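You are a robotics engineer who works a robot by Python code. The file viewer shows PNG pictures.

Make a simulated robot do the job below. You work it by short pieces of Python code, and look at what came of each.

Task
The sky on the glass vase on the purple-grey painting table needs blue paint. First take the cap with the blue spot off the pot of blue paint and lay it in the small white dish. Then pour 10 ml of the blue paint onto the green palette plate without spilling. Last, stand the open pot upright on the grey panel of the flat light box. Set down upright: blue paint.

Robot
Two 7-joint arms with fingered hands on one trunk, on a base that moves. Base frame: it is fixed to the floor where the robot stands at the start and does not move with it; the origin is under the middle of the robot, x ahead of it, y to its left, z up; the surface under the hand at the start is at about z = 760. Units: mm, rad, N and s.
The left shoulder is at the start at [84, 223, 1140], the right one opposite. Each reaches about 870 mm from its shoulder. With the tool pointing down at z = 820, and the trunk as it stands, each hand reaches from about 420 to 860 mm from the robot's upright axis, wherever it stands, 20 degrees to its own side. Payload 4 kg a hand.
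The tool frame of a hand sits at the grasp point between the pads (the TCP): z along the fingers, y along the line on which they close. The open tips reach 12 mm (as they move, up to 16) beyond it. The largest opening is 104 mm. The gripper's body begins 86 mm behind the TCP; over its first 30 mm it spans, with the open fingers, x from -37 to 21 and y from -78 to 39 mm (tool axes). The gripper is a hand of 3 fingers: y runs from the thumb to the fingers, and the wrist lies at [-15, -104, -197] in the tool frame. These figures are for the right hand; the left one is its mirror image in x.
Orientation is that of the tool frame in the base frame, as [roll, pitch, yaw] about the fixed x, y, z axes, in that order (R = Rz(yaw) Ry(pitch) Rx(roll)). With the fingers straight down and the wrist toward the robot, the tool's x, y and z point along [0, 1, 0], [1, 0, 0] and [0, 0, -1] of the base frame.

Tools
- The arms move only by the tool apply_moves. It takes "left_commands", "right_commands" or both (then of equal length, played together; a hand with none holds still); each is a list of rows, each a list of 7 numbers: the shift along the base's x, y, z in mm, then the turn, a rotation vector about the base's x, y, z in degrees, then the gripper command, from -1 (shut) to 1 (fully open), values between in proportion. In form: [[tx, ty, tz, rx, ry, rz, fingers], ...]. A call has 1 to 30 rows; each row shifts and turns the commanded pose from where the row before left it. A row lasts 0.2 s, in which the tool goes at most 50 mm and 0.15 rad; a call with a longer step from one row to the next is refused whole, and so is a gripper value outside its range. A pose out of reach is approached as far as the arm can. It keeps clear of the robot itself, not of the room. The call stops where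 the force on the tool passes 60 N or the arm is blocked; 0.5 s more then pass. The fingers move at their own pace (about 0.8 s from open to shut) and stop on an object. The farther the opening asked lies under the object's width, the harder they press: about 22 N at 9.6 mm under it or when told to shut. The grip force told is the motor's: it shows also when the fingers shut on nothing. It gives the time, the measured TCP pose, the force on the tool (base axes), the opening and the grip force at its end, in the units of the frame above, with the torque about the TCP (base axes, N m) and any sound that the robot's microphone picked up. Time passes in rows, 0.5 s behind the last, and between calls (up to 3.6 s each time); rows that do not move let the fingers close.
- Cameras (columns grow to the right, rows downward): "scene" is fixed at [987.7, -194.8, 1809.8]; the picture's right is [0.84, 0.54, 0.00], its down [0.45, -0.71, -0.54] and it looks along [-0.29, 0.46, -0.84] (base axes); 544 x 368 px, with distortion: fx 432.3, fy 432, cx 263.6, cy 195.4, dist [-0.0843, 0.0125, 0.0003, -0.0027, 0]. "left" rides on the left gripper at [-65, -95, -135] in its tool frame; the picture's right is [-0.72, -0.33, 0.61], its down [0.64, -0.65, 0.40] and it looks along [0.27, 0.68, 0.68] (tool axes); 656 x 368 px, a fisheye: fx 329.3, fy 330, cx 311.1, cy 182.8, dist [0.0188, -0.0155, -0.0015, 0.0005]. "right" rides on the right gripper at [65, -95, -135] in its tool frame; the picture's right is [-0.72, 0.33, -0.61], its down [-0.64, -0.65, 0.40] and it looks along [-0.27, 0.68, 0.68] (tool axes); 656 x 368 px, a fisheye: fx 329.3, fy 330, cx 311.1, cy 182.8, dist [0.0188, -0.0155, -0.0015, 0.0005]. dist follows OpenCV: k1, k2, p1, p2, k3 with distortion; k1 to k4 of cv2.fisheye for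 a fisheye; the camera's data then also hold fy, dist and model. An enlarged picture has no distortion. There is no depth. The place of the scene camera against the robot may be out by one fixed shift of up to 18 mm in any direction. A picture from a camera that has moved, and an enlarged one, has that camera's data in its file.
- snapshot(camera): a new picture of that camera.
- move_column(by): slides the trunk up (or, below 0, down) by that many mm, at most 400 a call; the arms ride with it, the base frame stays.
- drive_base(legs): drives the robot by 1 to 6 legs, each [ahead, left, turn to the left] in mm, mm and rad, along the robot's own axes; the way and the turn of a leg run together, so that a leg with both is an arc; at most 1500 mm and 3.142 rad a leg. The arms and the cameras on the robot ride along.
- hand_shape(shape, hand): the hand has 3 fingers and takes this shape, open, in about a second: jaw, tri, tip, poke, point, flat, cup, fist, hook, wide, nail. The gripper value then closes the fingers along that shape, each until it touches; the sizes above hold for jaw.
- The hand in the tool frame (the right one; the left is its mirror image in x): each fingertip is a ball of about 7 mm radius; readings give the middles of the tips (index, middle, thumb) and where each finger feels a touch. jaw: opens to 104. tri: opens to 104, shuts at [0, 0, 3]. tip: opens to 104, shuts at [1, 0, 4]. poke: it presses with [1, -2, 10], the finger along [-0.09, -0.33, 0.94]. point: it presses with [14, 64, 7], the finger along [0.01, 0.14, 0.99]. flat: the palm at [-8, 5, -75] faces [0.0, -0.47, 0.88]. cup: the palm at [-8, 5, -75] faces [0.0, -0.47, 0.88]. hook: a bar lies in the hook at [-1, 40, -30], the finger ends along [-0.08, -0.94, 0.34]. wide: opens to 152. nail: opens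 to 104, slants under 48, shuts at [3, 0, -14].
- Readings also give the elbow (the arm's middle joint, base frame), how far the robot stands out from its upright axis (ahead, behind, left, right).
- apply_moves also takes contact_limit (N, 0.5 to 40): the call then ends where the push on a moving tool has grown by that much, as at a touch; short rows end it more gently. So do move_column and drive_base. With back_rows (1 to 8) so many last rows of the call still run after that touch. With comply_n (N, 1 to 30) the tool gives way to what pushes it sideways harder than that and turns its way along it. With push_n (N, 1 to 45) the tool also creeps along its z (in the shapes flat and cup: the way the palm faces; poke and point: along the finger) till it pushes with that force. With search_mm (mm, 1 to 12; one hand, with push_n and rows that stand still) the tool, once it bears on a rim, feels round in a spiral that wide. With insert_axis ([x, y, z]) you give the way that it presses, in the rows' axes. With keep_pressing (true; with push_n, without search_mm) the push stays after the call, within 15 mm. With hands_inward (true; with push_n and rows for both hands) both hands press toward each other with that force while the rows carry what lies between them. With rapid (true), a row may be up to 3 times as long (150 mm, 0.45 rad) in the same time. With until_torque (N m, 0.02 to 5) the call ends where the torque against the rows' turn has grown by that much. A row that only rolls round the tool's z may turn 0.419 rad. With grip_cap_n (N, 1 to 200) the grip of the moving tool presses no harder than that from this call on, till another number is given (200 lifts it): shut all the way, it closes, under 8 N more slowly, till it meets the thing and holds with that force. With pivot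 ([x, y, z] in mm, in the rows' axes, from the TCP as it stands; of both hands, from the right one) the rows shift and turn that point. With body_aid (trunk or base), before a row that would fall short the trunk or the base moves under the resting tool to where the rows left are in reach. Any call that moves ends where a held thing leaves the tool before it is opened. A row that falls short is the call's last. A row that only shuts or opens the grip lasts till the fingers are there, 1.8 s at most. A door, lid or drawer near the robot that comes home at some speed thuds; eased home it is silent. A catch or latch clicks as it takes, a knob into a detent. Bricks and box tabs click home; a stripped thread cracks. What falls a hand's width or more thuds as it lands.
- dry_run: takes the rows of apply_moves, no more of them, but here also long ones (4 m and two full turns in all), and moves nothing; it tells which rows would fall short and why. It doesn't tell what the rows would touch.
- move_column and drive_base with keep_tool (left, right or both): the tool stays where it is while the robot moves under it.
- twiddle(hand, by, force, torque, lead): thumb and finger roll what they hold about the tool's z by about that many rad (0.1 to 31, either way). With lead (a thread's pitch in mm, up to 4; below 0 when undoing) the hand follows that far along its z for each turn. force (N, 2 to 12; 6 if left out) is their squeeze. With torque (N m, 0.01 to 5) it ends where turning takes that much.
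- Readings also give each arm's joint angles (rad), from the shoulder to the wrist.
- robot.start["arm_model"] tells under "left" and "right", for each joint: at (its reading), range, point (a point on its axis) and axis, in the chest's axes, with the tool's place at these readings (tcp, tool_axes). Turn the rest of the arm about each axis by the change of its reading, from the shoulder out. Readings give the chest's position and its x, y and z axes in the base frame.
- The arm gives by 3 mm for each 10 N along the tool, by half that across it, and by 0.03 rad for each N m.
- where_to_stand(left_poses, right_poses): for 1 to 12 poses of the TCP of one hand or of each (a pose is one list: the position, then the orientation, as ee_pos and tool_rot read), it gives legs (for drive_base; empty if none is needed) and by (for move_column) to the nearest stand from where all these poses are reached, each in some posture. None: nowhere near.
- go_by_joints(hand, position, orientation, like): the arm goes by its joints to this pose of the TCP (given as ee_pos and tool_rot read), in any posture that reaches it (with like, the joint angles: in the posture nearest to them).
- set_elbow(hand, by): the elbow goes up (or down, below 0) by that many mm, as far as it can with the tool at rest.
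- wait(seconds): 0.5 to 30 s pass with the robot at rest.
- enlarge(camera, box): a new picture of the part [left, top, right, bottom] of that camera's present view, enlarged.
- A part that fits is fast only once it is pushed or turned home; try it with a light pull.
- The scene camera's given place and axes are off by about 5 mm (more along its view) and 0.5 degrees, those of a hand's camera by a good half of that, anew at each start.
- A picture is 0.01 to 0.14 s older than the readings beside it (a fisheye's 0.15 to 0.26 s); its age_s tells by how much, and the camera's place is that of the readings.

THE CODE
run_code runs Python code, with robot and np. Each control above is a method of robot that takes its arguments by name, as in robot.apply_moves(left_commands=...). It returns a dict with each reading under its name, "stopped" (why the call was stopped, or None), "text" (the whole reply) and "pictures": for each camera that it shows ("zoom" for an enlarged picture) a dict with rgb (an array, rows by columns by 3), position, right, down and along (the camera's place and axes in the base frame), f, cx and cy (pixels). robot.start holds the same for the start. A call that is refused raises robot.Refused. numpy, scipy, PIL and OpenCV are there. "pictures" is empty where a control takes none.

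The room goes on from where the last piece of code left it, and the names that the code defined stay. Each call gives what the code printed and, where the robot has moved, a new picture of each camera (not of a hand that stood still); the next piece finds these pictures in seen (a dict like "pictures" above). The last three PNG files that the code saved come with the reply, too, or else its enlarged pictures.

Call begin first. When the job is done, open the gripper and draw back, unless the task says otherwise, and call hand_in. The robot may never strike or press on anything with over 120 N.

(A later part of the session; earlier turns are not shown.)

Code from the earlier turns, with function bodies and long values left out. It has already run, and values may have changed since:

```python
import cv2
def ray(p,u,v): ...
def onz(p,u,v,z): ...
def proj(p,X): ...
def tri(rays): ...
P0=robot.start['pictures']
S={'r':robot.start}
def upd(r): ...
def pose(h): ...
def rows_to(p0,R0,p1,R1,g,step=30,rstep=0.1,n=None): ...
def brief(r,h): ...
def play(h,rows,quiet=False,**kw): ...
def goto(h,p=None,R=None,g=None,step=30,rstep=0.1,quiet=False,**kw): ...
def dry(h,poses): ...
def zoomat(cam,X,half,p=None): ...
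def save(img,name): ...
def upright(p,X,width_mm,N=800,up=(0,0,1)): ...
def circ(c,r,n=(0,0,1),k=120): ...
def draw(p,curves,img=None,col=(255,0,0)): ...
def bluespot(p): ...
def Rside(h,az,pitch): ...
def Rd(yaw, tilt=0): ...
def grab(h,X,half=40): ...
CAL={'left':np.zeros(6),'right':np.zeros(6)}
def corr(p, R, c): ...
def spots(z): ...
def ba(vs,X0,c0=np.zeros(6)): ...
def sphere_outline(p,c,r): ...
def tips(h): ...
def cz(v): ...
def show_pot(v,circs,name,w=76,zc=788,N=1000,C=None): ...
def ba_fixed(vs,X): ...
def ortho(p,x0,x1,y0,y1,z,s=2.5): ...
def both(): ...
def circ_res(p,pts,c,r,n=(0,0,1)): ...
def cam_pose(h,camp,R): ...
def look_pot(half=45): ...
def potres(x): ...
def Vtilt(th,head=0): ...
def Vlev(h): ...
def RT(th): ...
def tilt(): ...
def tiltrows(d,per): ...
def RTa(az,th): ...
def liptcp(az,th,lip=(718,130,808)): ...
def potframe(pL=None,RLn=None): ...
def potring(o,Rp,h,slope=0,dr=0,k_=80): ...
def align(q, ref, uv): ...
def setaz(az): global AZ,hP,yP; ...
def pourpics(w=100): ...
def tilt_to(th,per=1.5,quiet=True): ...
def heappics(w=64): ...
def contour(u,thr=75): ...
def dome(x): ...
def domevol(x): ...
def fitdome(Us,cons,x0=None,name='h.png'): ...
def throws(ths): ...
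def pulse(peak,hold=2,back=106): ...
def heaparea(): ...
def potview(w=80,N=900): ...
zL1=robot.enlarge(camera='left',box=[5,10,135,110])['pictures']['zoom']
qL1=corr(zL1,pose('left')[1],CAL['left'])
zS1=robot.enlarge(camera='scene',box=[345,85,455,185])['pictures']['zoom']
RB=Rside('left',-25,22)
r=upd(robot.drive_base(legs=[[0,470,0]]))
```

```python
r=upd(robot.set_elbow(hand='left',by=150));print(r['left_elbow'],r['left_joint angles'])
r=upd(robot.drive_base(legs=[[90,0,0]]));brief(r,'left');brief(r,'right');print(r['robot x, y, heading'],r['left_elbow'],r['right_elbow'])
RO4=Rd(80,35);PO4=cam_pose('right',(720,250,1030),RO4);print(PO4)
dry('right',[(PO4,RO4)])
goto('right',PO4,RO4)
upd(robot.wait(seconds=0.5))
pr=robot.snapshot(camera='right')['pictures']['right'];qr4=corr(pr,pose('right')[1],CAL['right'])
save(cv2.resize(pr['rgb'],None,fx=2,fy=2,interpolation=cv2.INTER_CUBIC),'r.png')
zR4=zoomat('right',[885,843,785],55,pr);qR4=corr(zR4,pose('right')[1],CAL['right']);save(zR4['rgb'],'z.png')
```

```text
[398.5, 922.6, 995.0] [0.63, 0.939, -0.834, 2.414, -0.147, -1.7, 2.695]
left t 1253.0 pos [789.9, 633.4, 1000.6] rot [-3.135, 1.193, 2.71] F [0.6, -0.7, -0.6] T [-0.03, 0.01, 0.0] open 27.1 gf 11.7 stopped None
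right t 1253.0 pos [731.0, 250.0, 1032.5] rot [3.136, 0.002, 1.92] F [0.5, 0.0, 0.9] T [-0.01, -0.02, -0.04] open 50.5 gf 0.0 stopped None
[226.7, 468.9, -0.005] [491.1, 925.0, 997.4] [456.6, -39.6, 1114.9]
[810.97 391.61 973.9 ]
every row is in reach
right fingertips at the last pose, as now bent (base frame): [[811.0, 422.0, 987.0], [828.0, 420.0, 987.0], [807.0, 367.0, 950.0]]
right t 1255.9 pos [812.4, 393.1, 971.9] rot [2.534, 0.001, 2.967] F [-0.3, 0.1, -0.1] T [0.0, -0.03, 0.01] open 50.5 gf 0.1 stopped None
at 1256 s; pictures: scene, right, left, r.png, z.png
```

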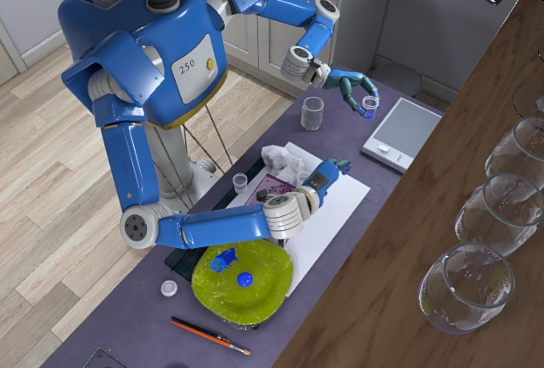

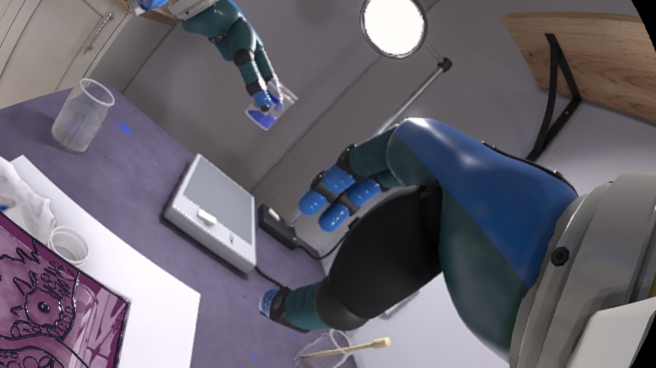

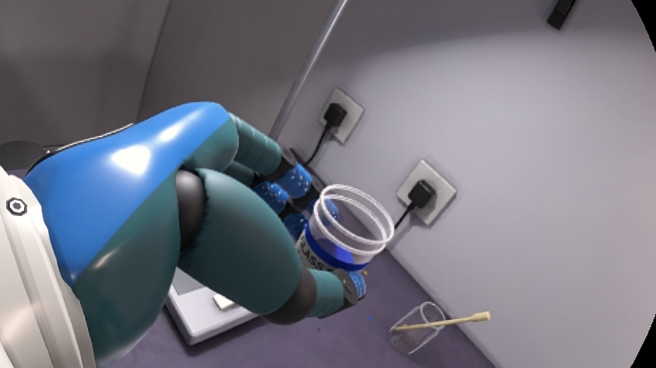

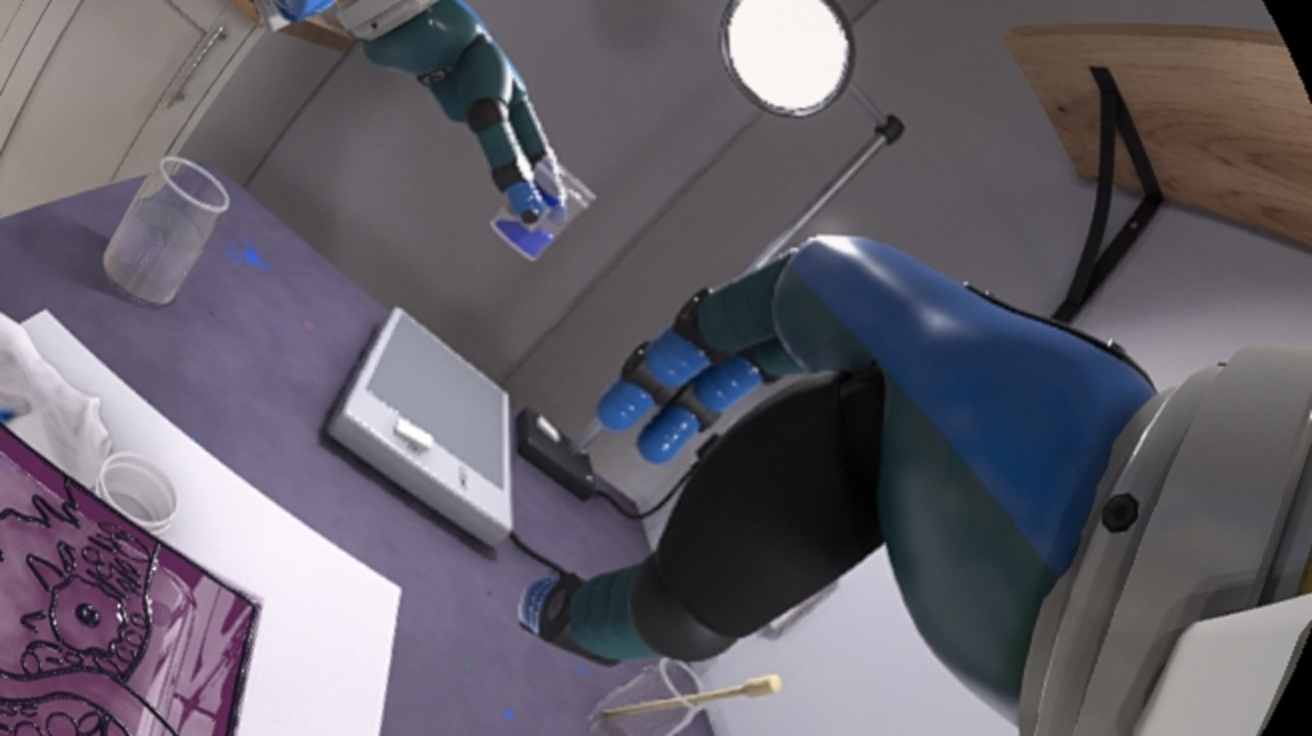

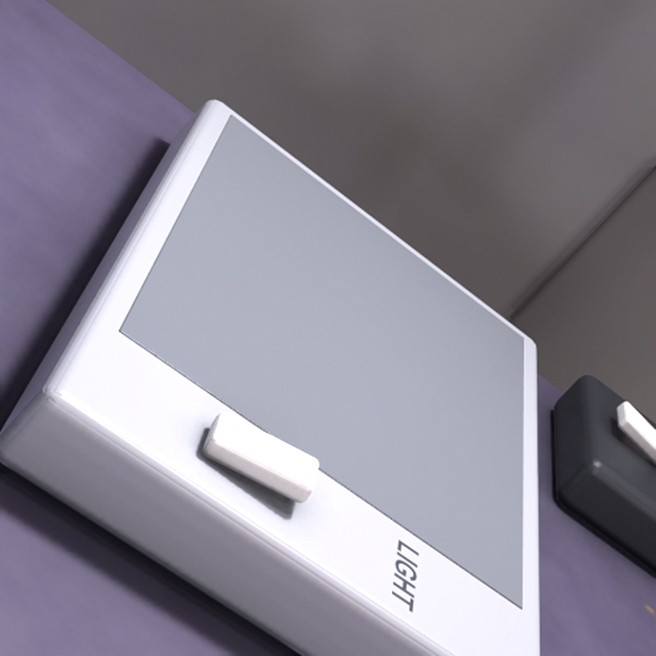

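```python
print(tri([ray(qR4,119,330),ray(zS1,167,198)]),tri([ray(qR4,231,115),ray(zS1,279,56)]))
for z in (780,785,790):
    cs=np.array([onz(qR4,*uv,z) for uv in [(119,330),(231,115),(524,337),(522,608)]]);print(z,cs[:,:2].ravel(),cs.mean(0))
o_,d_=ray(qr4,394,22);print('lamp head along ray',[o_+d_*(y-o_[1])/d_[1] for y in (800,850,900)])
print('glass',onz(qr4,72,138,761),onz(qr4,97,92,850))
RB=RTa(-25,0);PB=np.array([878,843,0.])
dry('left',[(PB+[-50,-40,940],RB),(PB+[0,0,900],RB),(PB+[0,0,800],RB),(PB+[-70,30,830],RB)])
```

```text
(array([803.75, 721.4 , 793.35]), [np.float64(2.9610951104812586), np.float64(2.9610951104810854)]) (array([818.3 , 934.65, 789.03]), [np.float64(2.708044247179377), np.float64(2.7080442471793615)])
780 [806.54 752.01 820.1  964.45 973.66 954.39 960.69 740.73] [890.25 852.9  780.  ]
785 [804.81 742.03 818.09 950.26 968.61 940.4  955.9  730.97] [886.85 840.92 785.  ]
790 [803.07 732.05 816.09 936.07 963.56 926.41 951.11 721.22] [883.46 828.94 790.  ]
lamp head along ray [array([ 881.97,  800.  , 1243.28]), array([ 896.75,  850.  , 1262.44]), array([ 911.54,  900.  , 1281.59])]
glass [602.81 713.3  761.  ] [602.38 703.67 850.  ]
every row is in reach
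left fingertips at the last pose, as now bent (base frame): [[821.0, 889.0, 834.0], [816.0, 891.0, 818.0], [800.0, 850.0, 829.0]]
at 1256 s; pictures: scene
```

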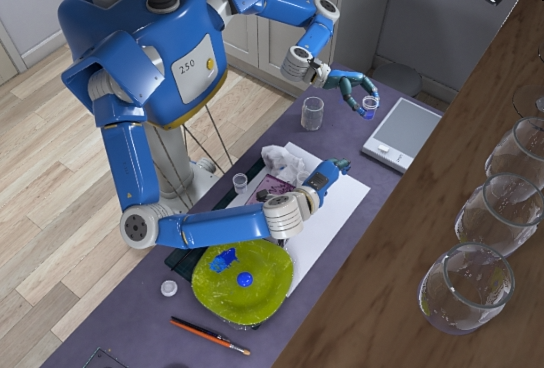

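```python
goto('left',[830,800,960],RB,step=15)
print(S['r']['left_elbow'])
goto('left',[880,838,900],RB,step=12)
print(S['r']['left_elbow'])
goto('left',[880,838,845],RB,step=10,contact_limit=5)
r=upd(robot.wait(seconds=0.5));print(r['left_elbow'],r['left_joint angles'],r['left_tool_rot'])
z1=zoomat('right',[760,800,840],100)
z2=zoomat('right',[880,838,815],35)
```

```text
left t 1259.4 pos [829.3, 799.3, 957.3] rot [-3.135, 1.187, 2.709] F [0.2, 0.5, -0.4] T [0.01, 0.0, 0.03] open 27.1 gf 11.9 stopped None
[360.7, 987.6, 1005.8]
left t 1261.6 pos [879.4, 837.9, 901.4] rot [-3.14, 1.185, 2.705] F [0.7, -0.2, 0.5] T [0.03, -0.03, 0.04] open 27.1 gf 11.7 stopped None
[374.1, 961.2, 967.4]
left t 1264.3 pos [879.5, 838.9, 845.6] rot [3.126, 1.187, 2.698] F [-0.2, -0.4, 0.4] T [0.01, -0.05, 0.01] open 27.1 gf 12.1 stopped None
[364.2, 938.4, 934.6] [0.115, 0.895, -0.363, 1.805, -0.281, -0.742, 2.599] [3.126, 1.187, 2.698]
at 1265 s; pictures: scene, left, 506_zoom.png, 508_zoom.png
```

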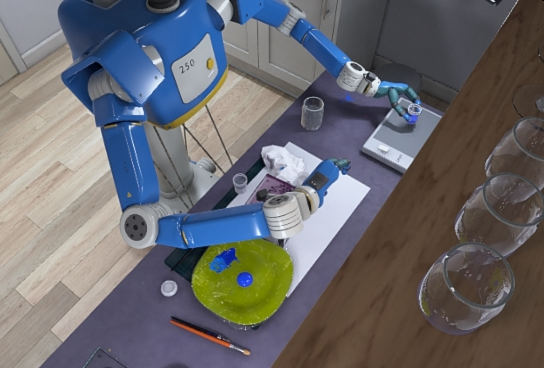

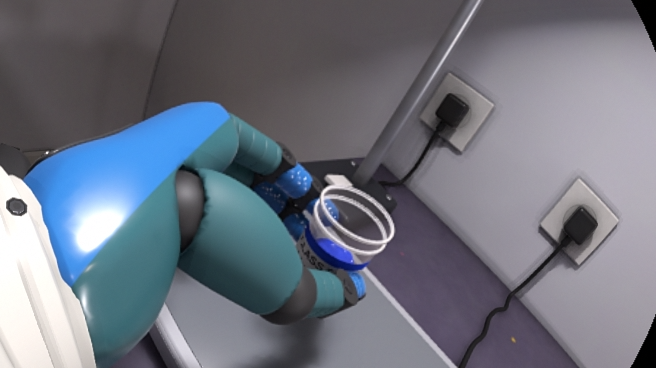

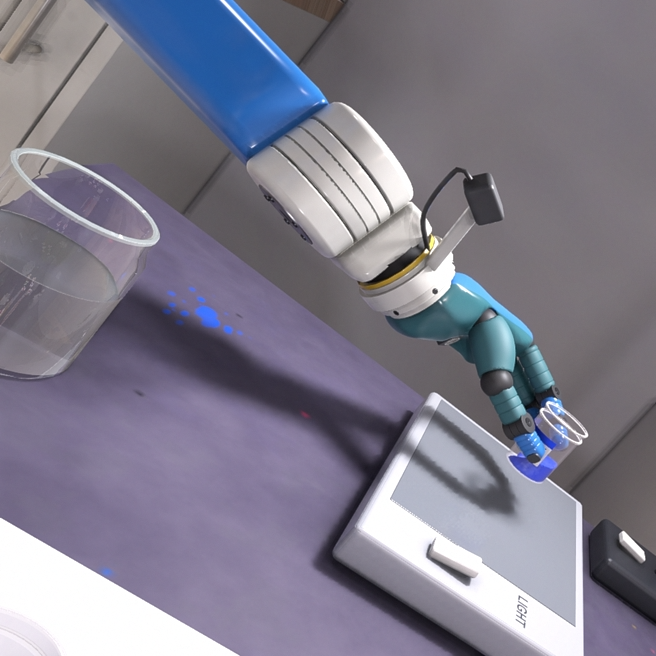

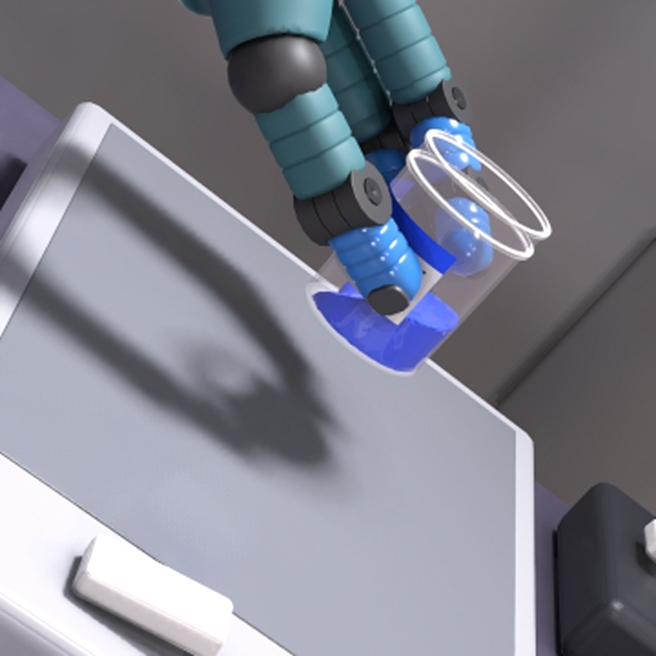

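```python
r=play('left',[[0,0,-5,0,0,0,-1]]*5,contact_limit=3)
if not r['stopped']:
    r=play('left',[[0,0,-1,0,0,0,-1]]*22,contact_limit=2.5)
r=upd(robot.wait(seconds=1.5));print(r['left_mean force'],r['left_ee_pos'],r['left_touch'],r['left_elbow'])
z2=zoomat('right',[880,838,805],28)
U=upright(corr(z2,pose('right')[1],CAL['right']),[880,838,810],110,800);save(U['rgb'],'u.png')
```

```text
left t 1266.8 pos [880.0, 838.2, 822.2] rot [3.126, 1.189, 2.698] F [0.2, -0.1, -0.1] T [-0.01, 0.02, -0.02] open 27.1 gf 12.0 stopped None
left t 1269.5 pos [879.4, 837.9, 812.5] rot [3.125, 1.187, 2.697] F [-0.2, 0.9, 0.4] T [0.01, 0.01, 0.01] open 24.6 gf 12.1 stopped stopped in row 11 (left hand): the force on the tool changed by as much as was asked; the commanded pose now lies on the row's line, as far along as the tool got
[0.11, 0.18, 1.03] [879.4, 837.9, 812.6] [[-6.4, 14.4, 4.0], [11.1, 15.0, 3.9], [-0.8, -19.5, 3.5]] [358.6, 918.5, 908.6]
at 1271 s; pictures: scene, left, u.png
```

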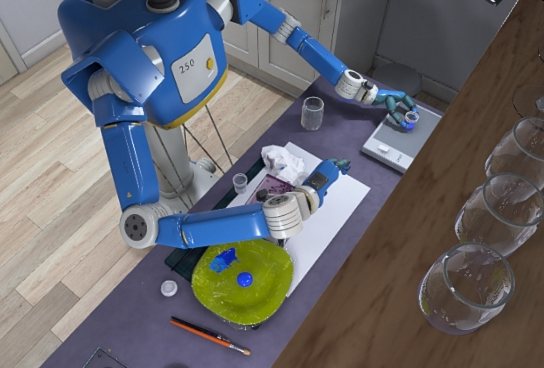

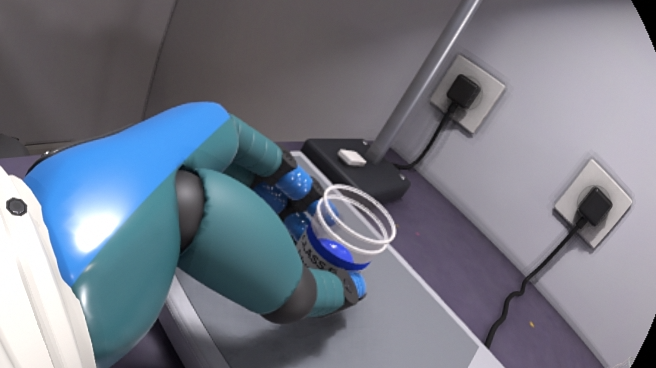

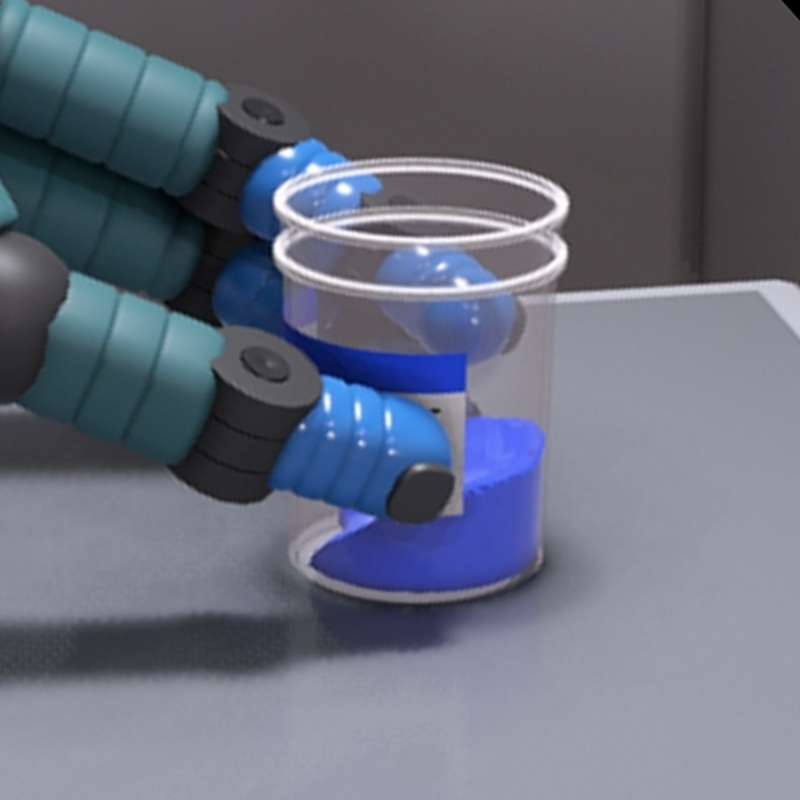

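```python
r=play('left',[[0,0,0,0,0,0,-1]]*2,grip_cap_n=4)
r=play('left',[[0,0,0,0,0,0,g] for g in (-0.35,-0.3,-0.25,-0.2,-0.1,0.0,0.1,0.25,0.4,0.4)])
r=upd(robot.wait(seconds=1));print(r['left_mean force'],r.get('left_touch'),r['left_opening'])
z2=zoomat('right',[880,838,805],28)
U=upright(corr(z2,pose('right')[1],CAL['right']),[880,838,810],110,800);save(U['rgb'],'u.png')
```

```text
left t 1271.9 pos [879.4, 837.9, 812.6] rot [3.127, 1.189, 2.698] F [0.4, 1.0, 0.5] T [0.0, -0.01, 0.03] open 27.2 gf 5.0 stopped None
left t 1275.7 pos [879.6, 837.9, 812.2] rot [3.127, 1.187, 2.698] F [0.3, 0.2, 0.0] T [0.0, -0.02, -0.02] open 72.8 gf 0.0 stopped None
[-0.14, 0.08, 0.09] None 73.1
at 1277 s; pictures: scene, left, u.png
```

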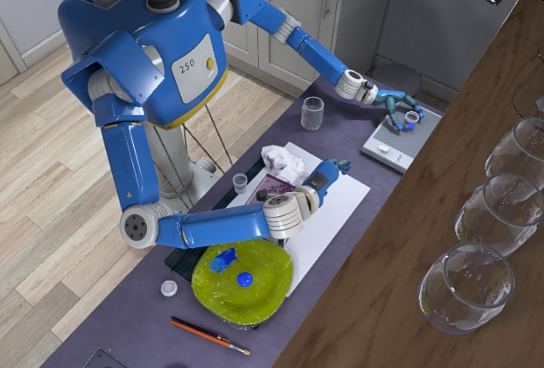

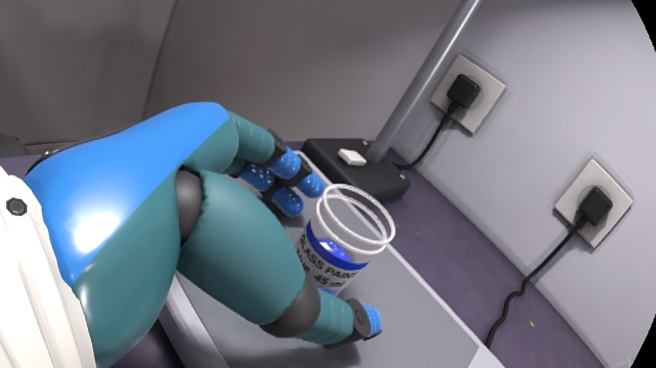

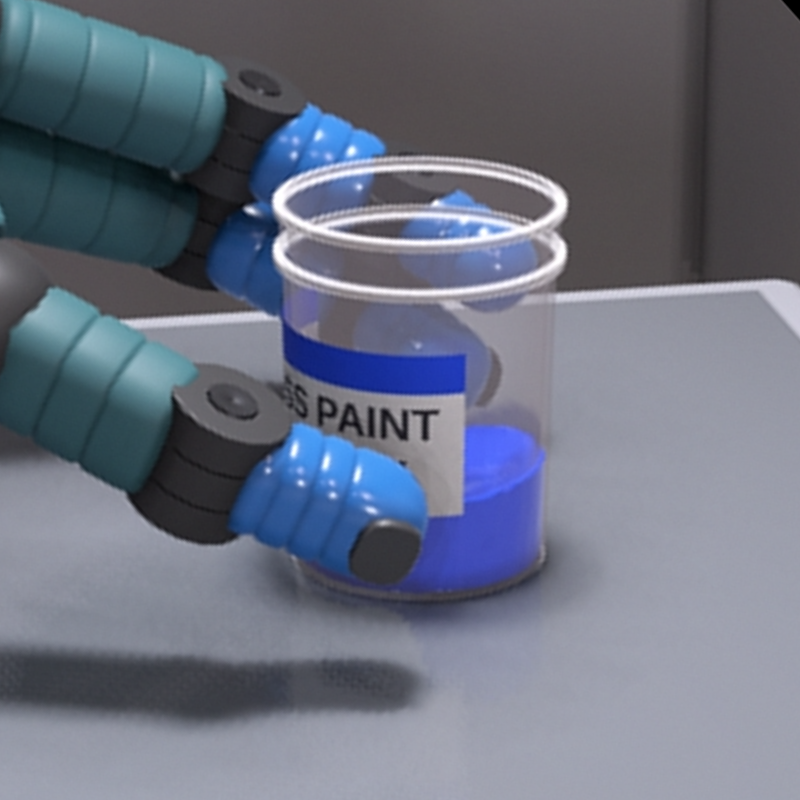

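```python
hB=np.array([np.cos(np.radians(-25)),np.sin(np.radians(-25)),0])
r=play('left',[list(-7*hB+[0,0,5])+[0,0,0,0.4]]*7,contact_limit=5)
r=play('left',[list(-4*hB+[0,0,14])+[0,0,0,0.4]]*5)
upd(robot.wait(seconds=1))
z1=zoomat('left',[880,838,812],50)
U1=upright(corr(z1,pose('left')[1],CAL['left']),[880,838,812],90,800)
z2=zoomat('right',[880,838,805],28)
U=upright(corr(z2,pose('right')[1],CAL['right']),[880,838,812],90,800);save(np.hstack([U['rgb'],U1['rgb']]),'u.png')
```

```text
left t 1279.4 pos [836.0, 856.7, 848.5] rot [3.127, 1.189, 2.698] F [-0.3, -0.3, -0.4] T [0.02, 0.0, 0.02] open 73.1 gf 0.1 stopped None
left t 1280.9 pos [817.4, 867.0, 919.1] rot [3.127, 1.187, 2.698] F [0.2, -0.3, 0.0] T [0.0, 0.03, -0.01] open 73.1 gf 0.1 stopped None
at 1282 s; pictures: scene, left, u.png
```

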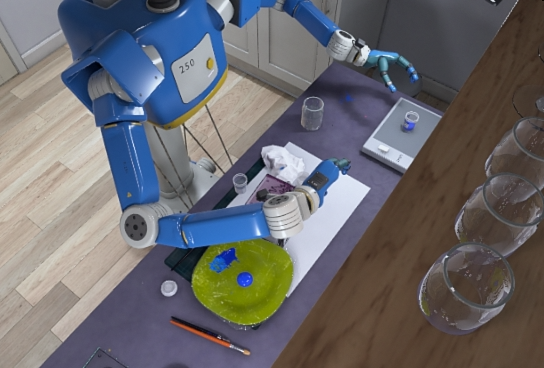

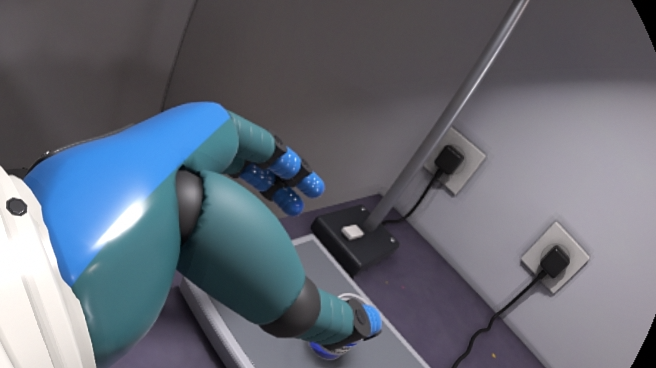

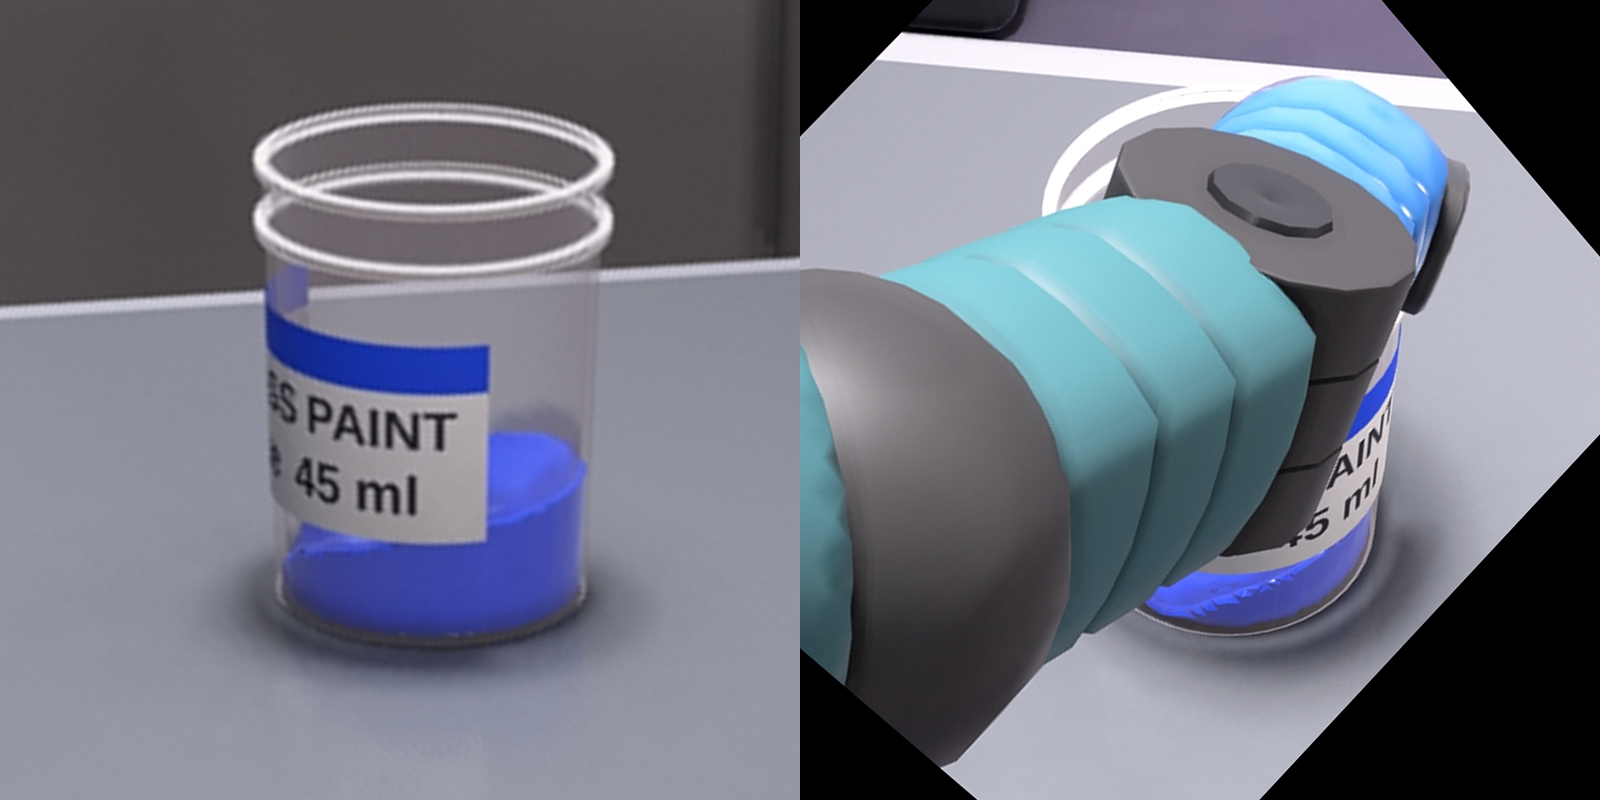

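```python
goto('left',[740,830,1020],RB,g=1,step=20)
goto('right',[740,250,1050],Rd(20,0),g=1)
dry('right',[([640,20,1050],Rd(0,0))])
goto('right',[640,20,1050],Rd(0,0))
r=upd(robot.drive_base(legs=[[-150,0,0]]));print(r['robot x, y, heading'],r['stopped'])
r=upd(robot.wait(seconds=2));brief(r,'left');brief(r,'right')
za=zoomat('right',[748,-178,780],30)
zb=robot.enlarge(camera='scene',box=[150,130,380,360])['pictures']['zoom']
zc=robot.enlarge(camera='scene',box=[345,85,455,185])['pictures']['zoom']
```

```text
left t 1283.8 pos [739.9, 830.5, 1019.6] rot [3.139, 1.187, 2.702] F [-0.1, 0.4, -0.4] T [-0.02, 0.01, 0.0] open 98.4 gf 0.0 stopped None
right t 1287.3 pos [737.1, 250.2, 1048.4] rot [3.141, -0.001, 1.922] F [-0.2, 0.6, 0.1] T [-0.01, -0.01, -0.01] open 97.1 gf 0.0 stopped None
every row is in reach
right fingertips at the last pose, as now bent (base frame): [[702.0, 25.0, 1048.0], [702.0, 8.0, 1048.0], [584.0, 19.0, 1050.0]]
right t 1290.3 pos [642.1, 18.5, 1049.9] rot [-3.141, -0.002, 1.571] F [0.2, 0.1, -0.1] T [0.01, 0.0, -0.03] open 97.1 gf 0.1 stopped None
[83.1, 476.0, 0.001] None
left t 1294.5 pos [591.8, 828.7, 1018.8] rot [3.139, 1.187, 2.702] F [0.5, 0.7, 0.2] T [-0.02, 0.0, -0.04] open 98.4 gf 0.0 stopped None
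right t 1294.5 pos [494.1, 21.0, 1051.1] rot [-3.141, -0.002, 1.571] F [-0.6, -0.2, -0.3] T [0.01, 0.0, -0.02] open 97.1 gf 0.0 stopped None
at 1295 s; pictures: scene, right, left, 537_zoom.png, 538_zoom.png, 539_zoom.png
```

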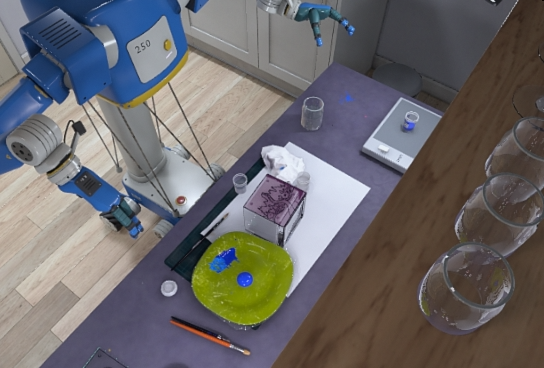

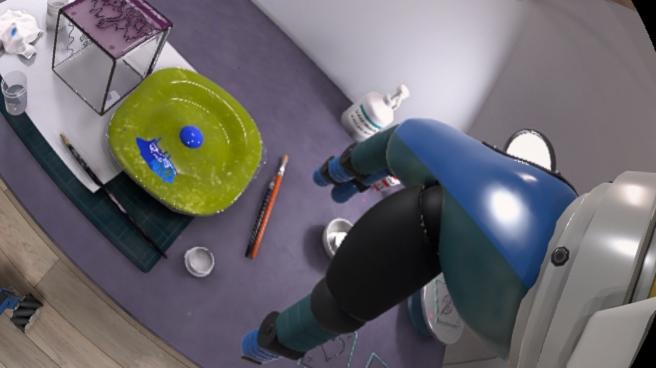

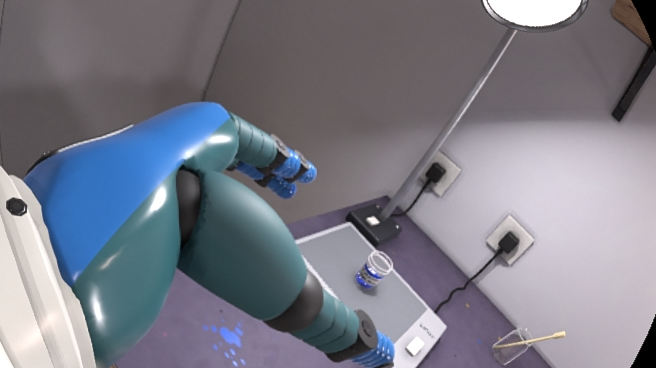

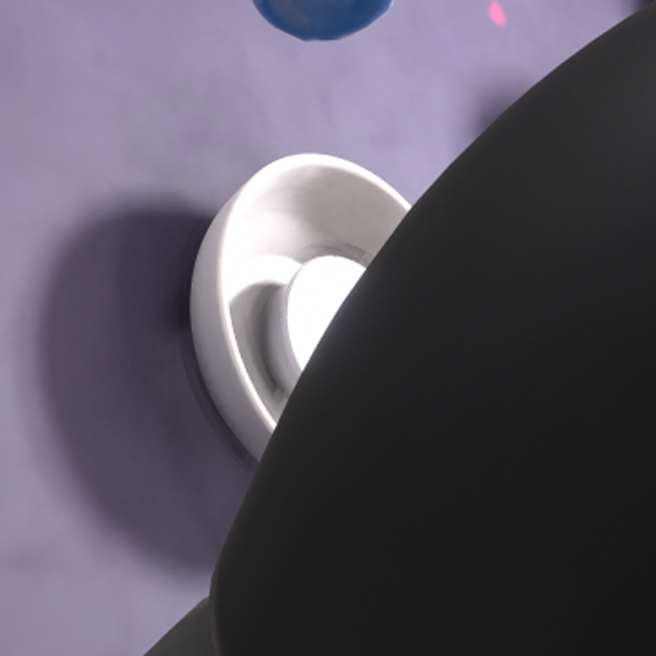

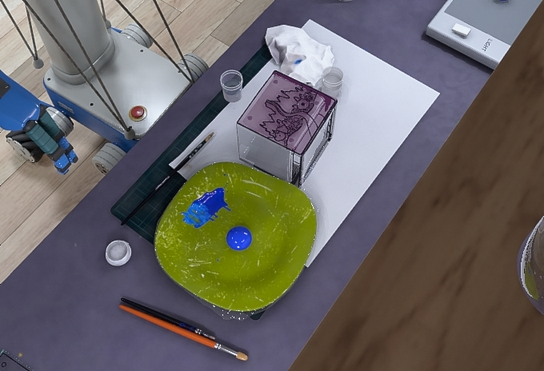

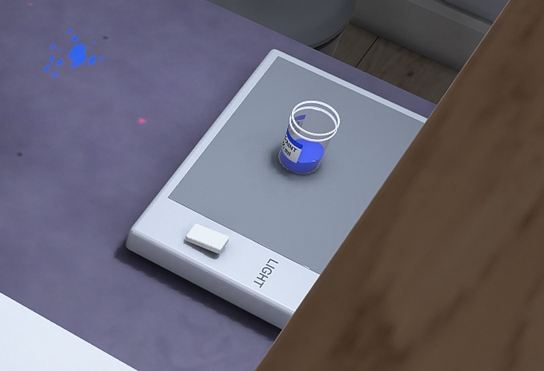

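Request:
hand_in()

```text
Handed in.
```

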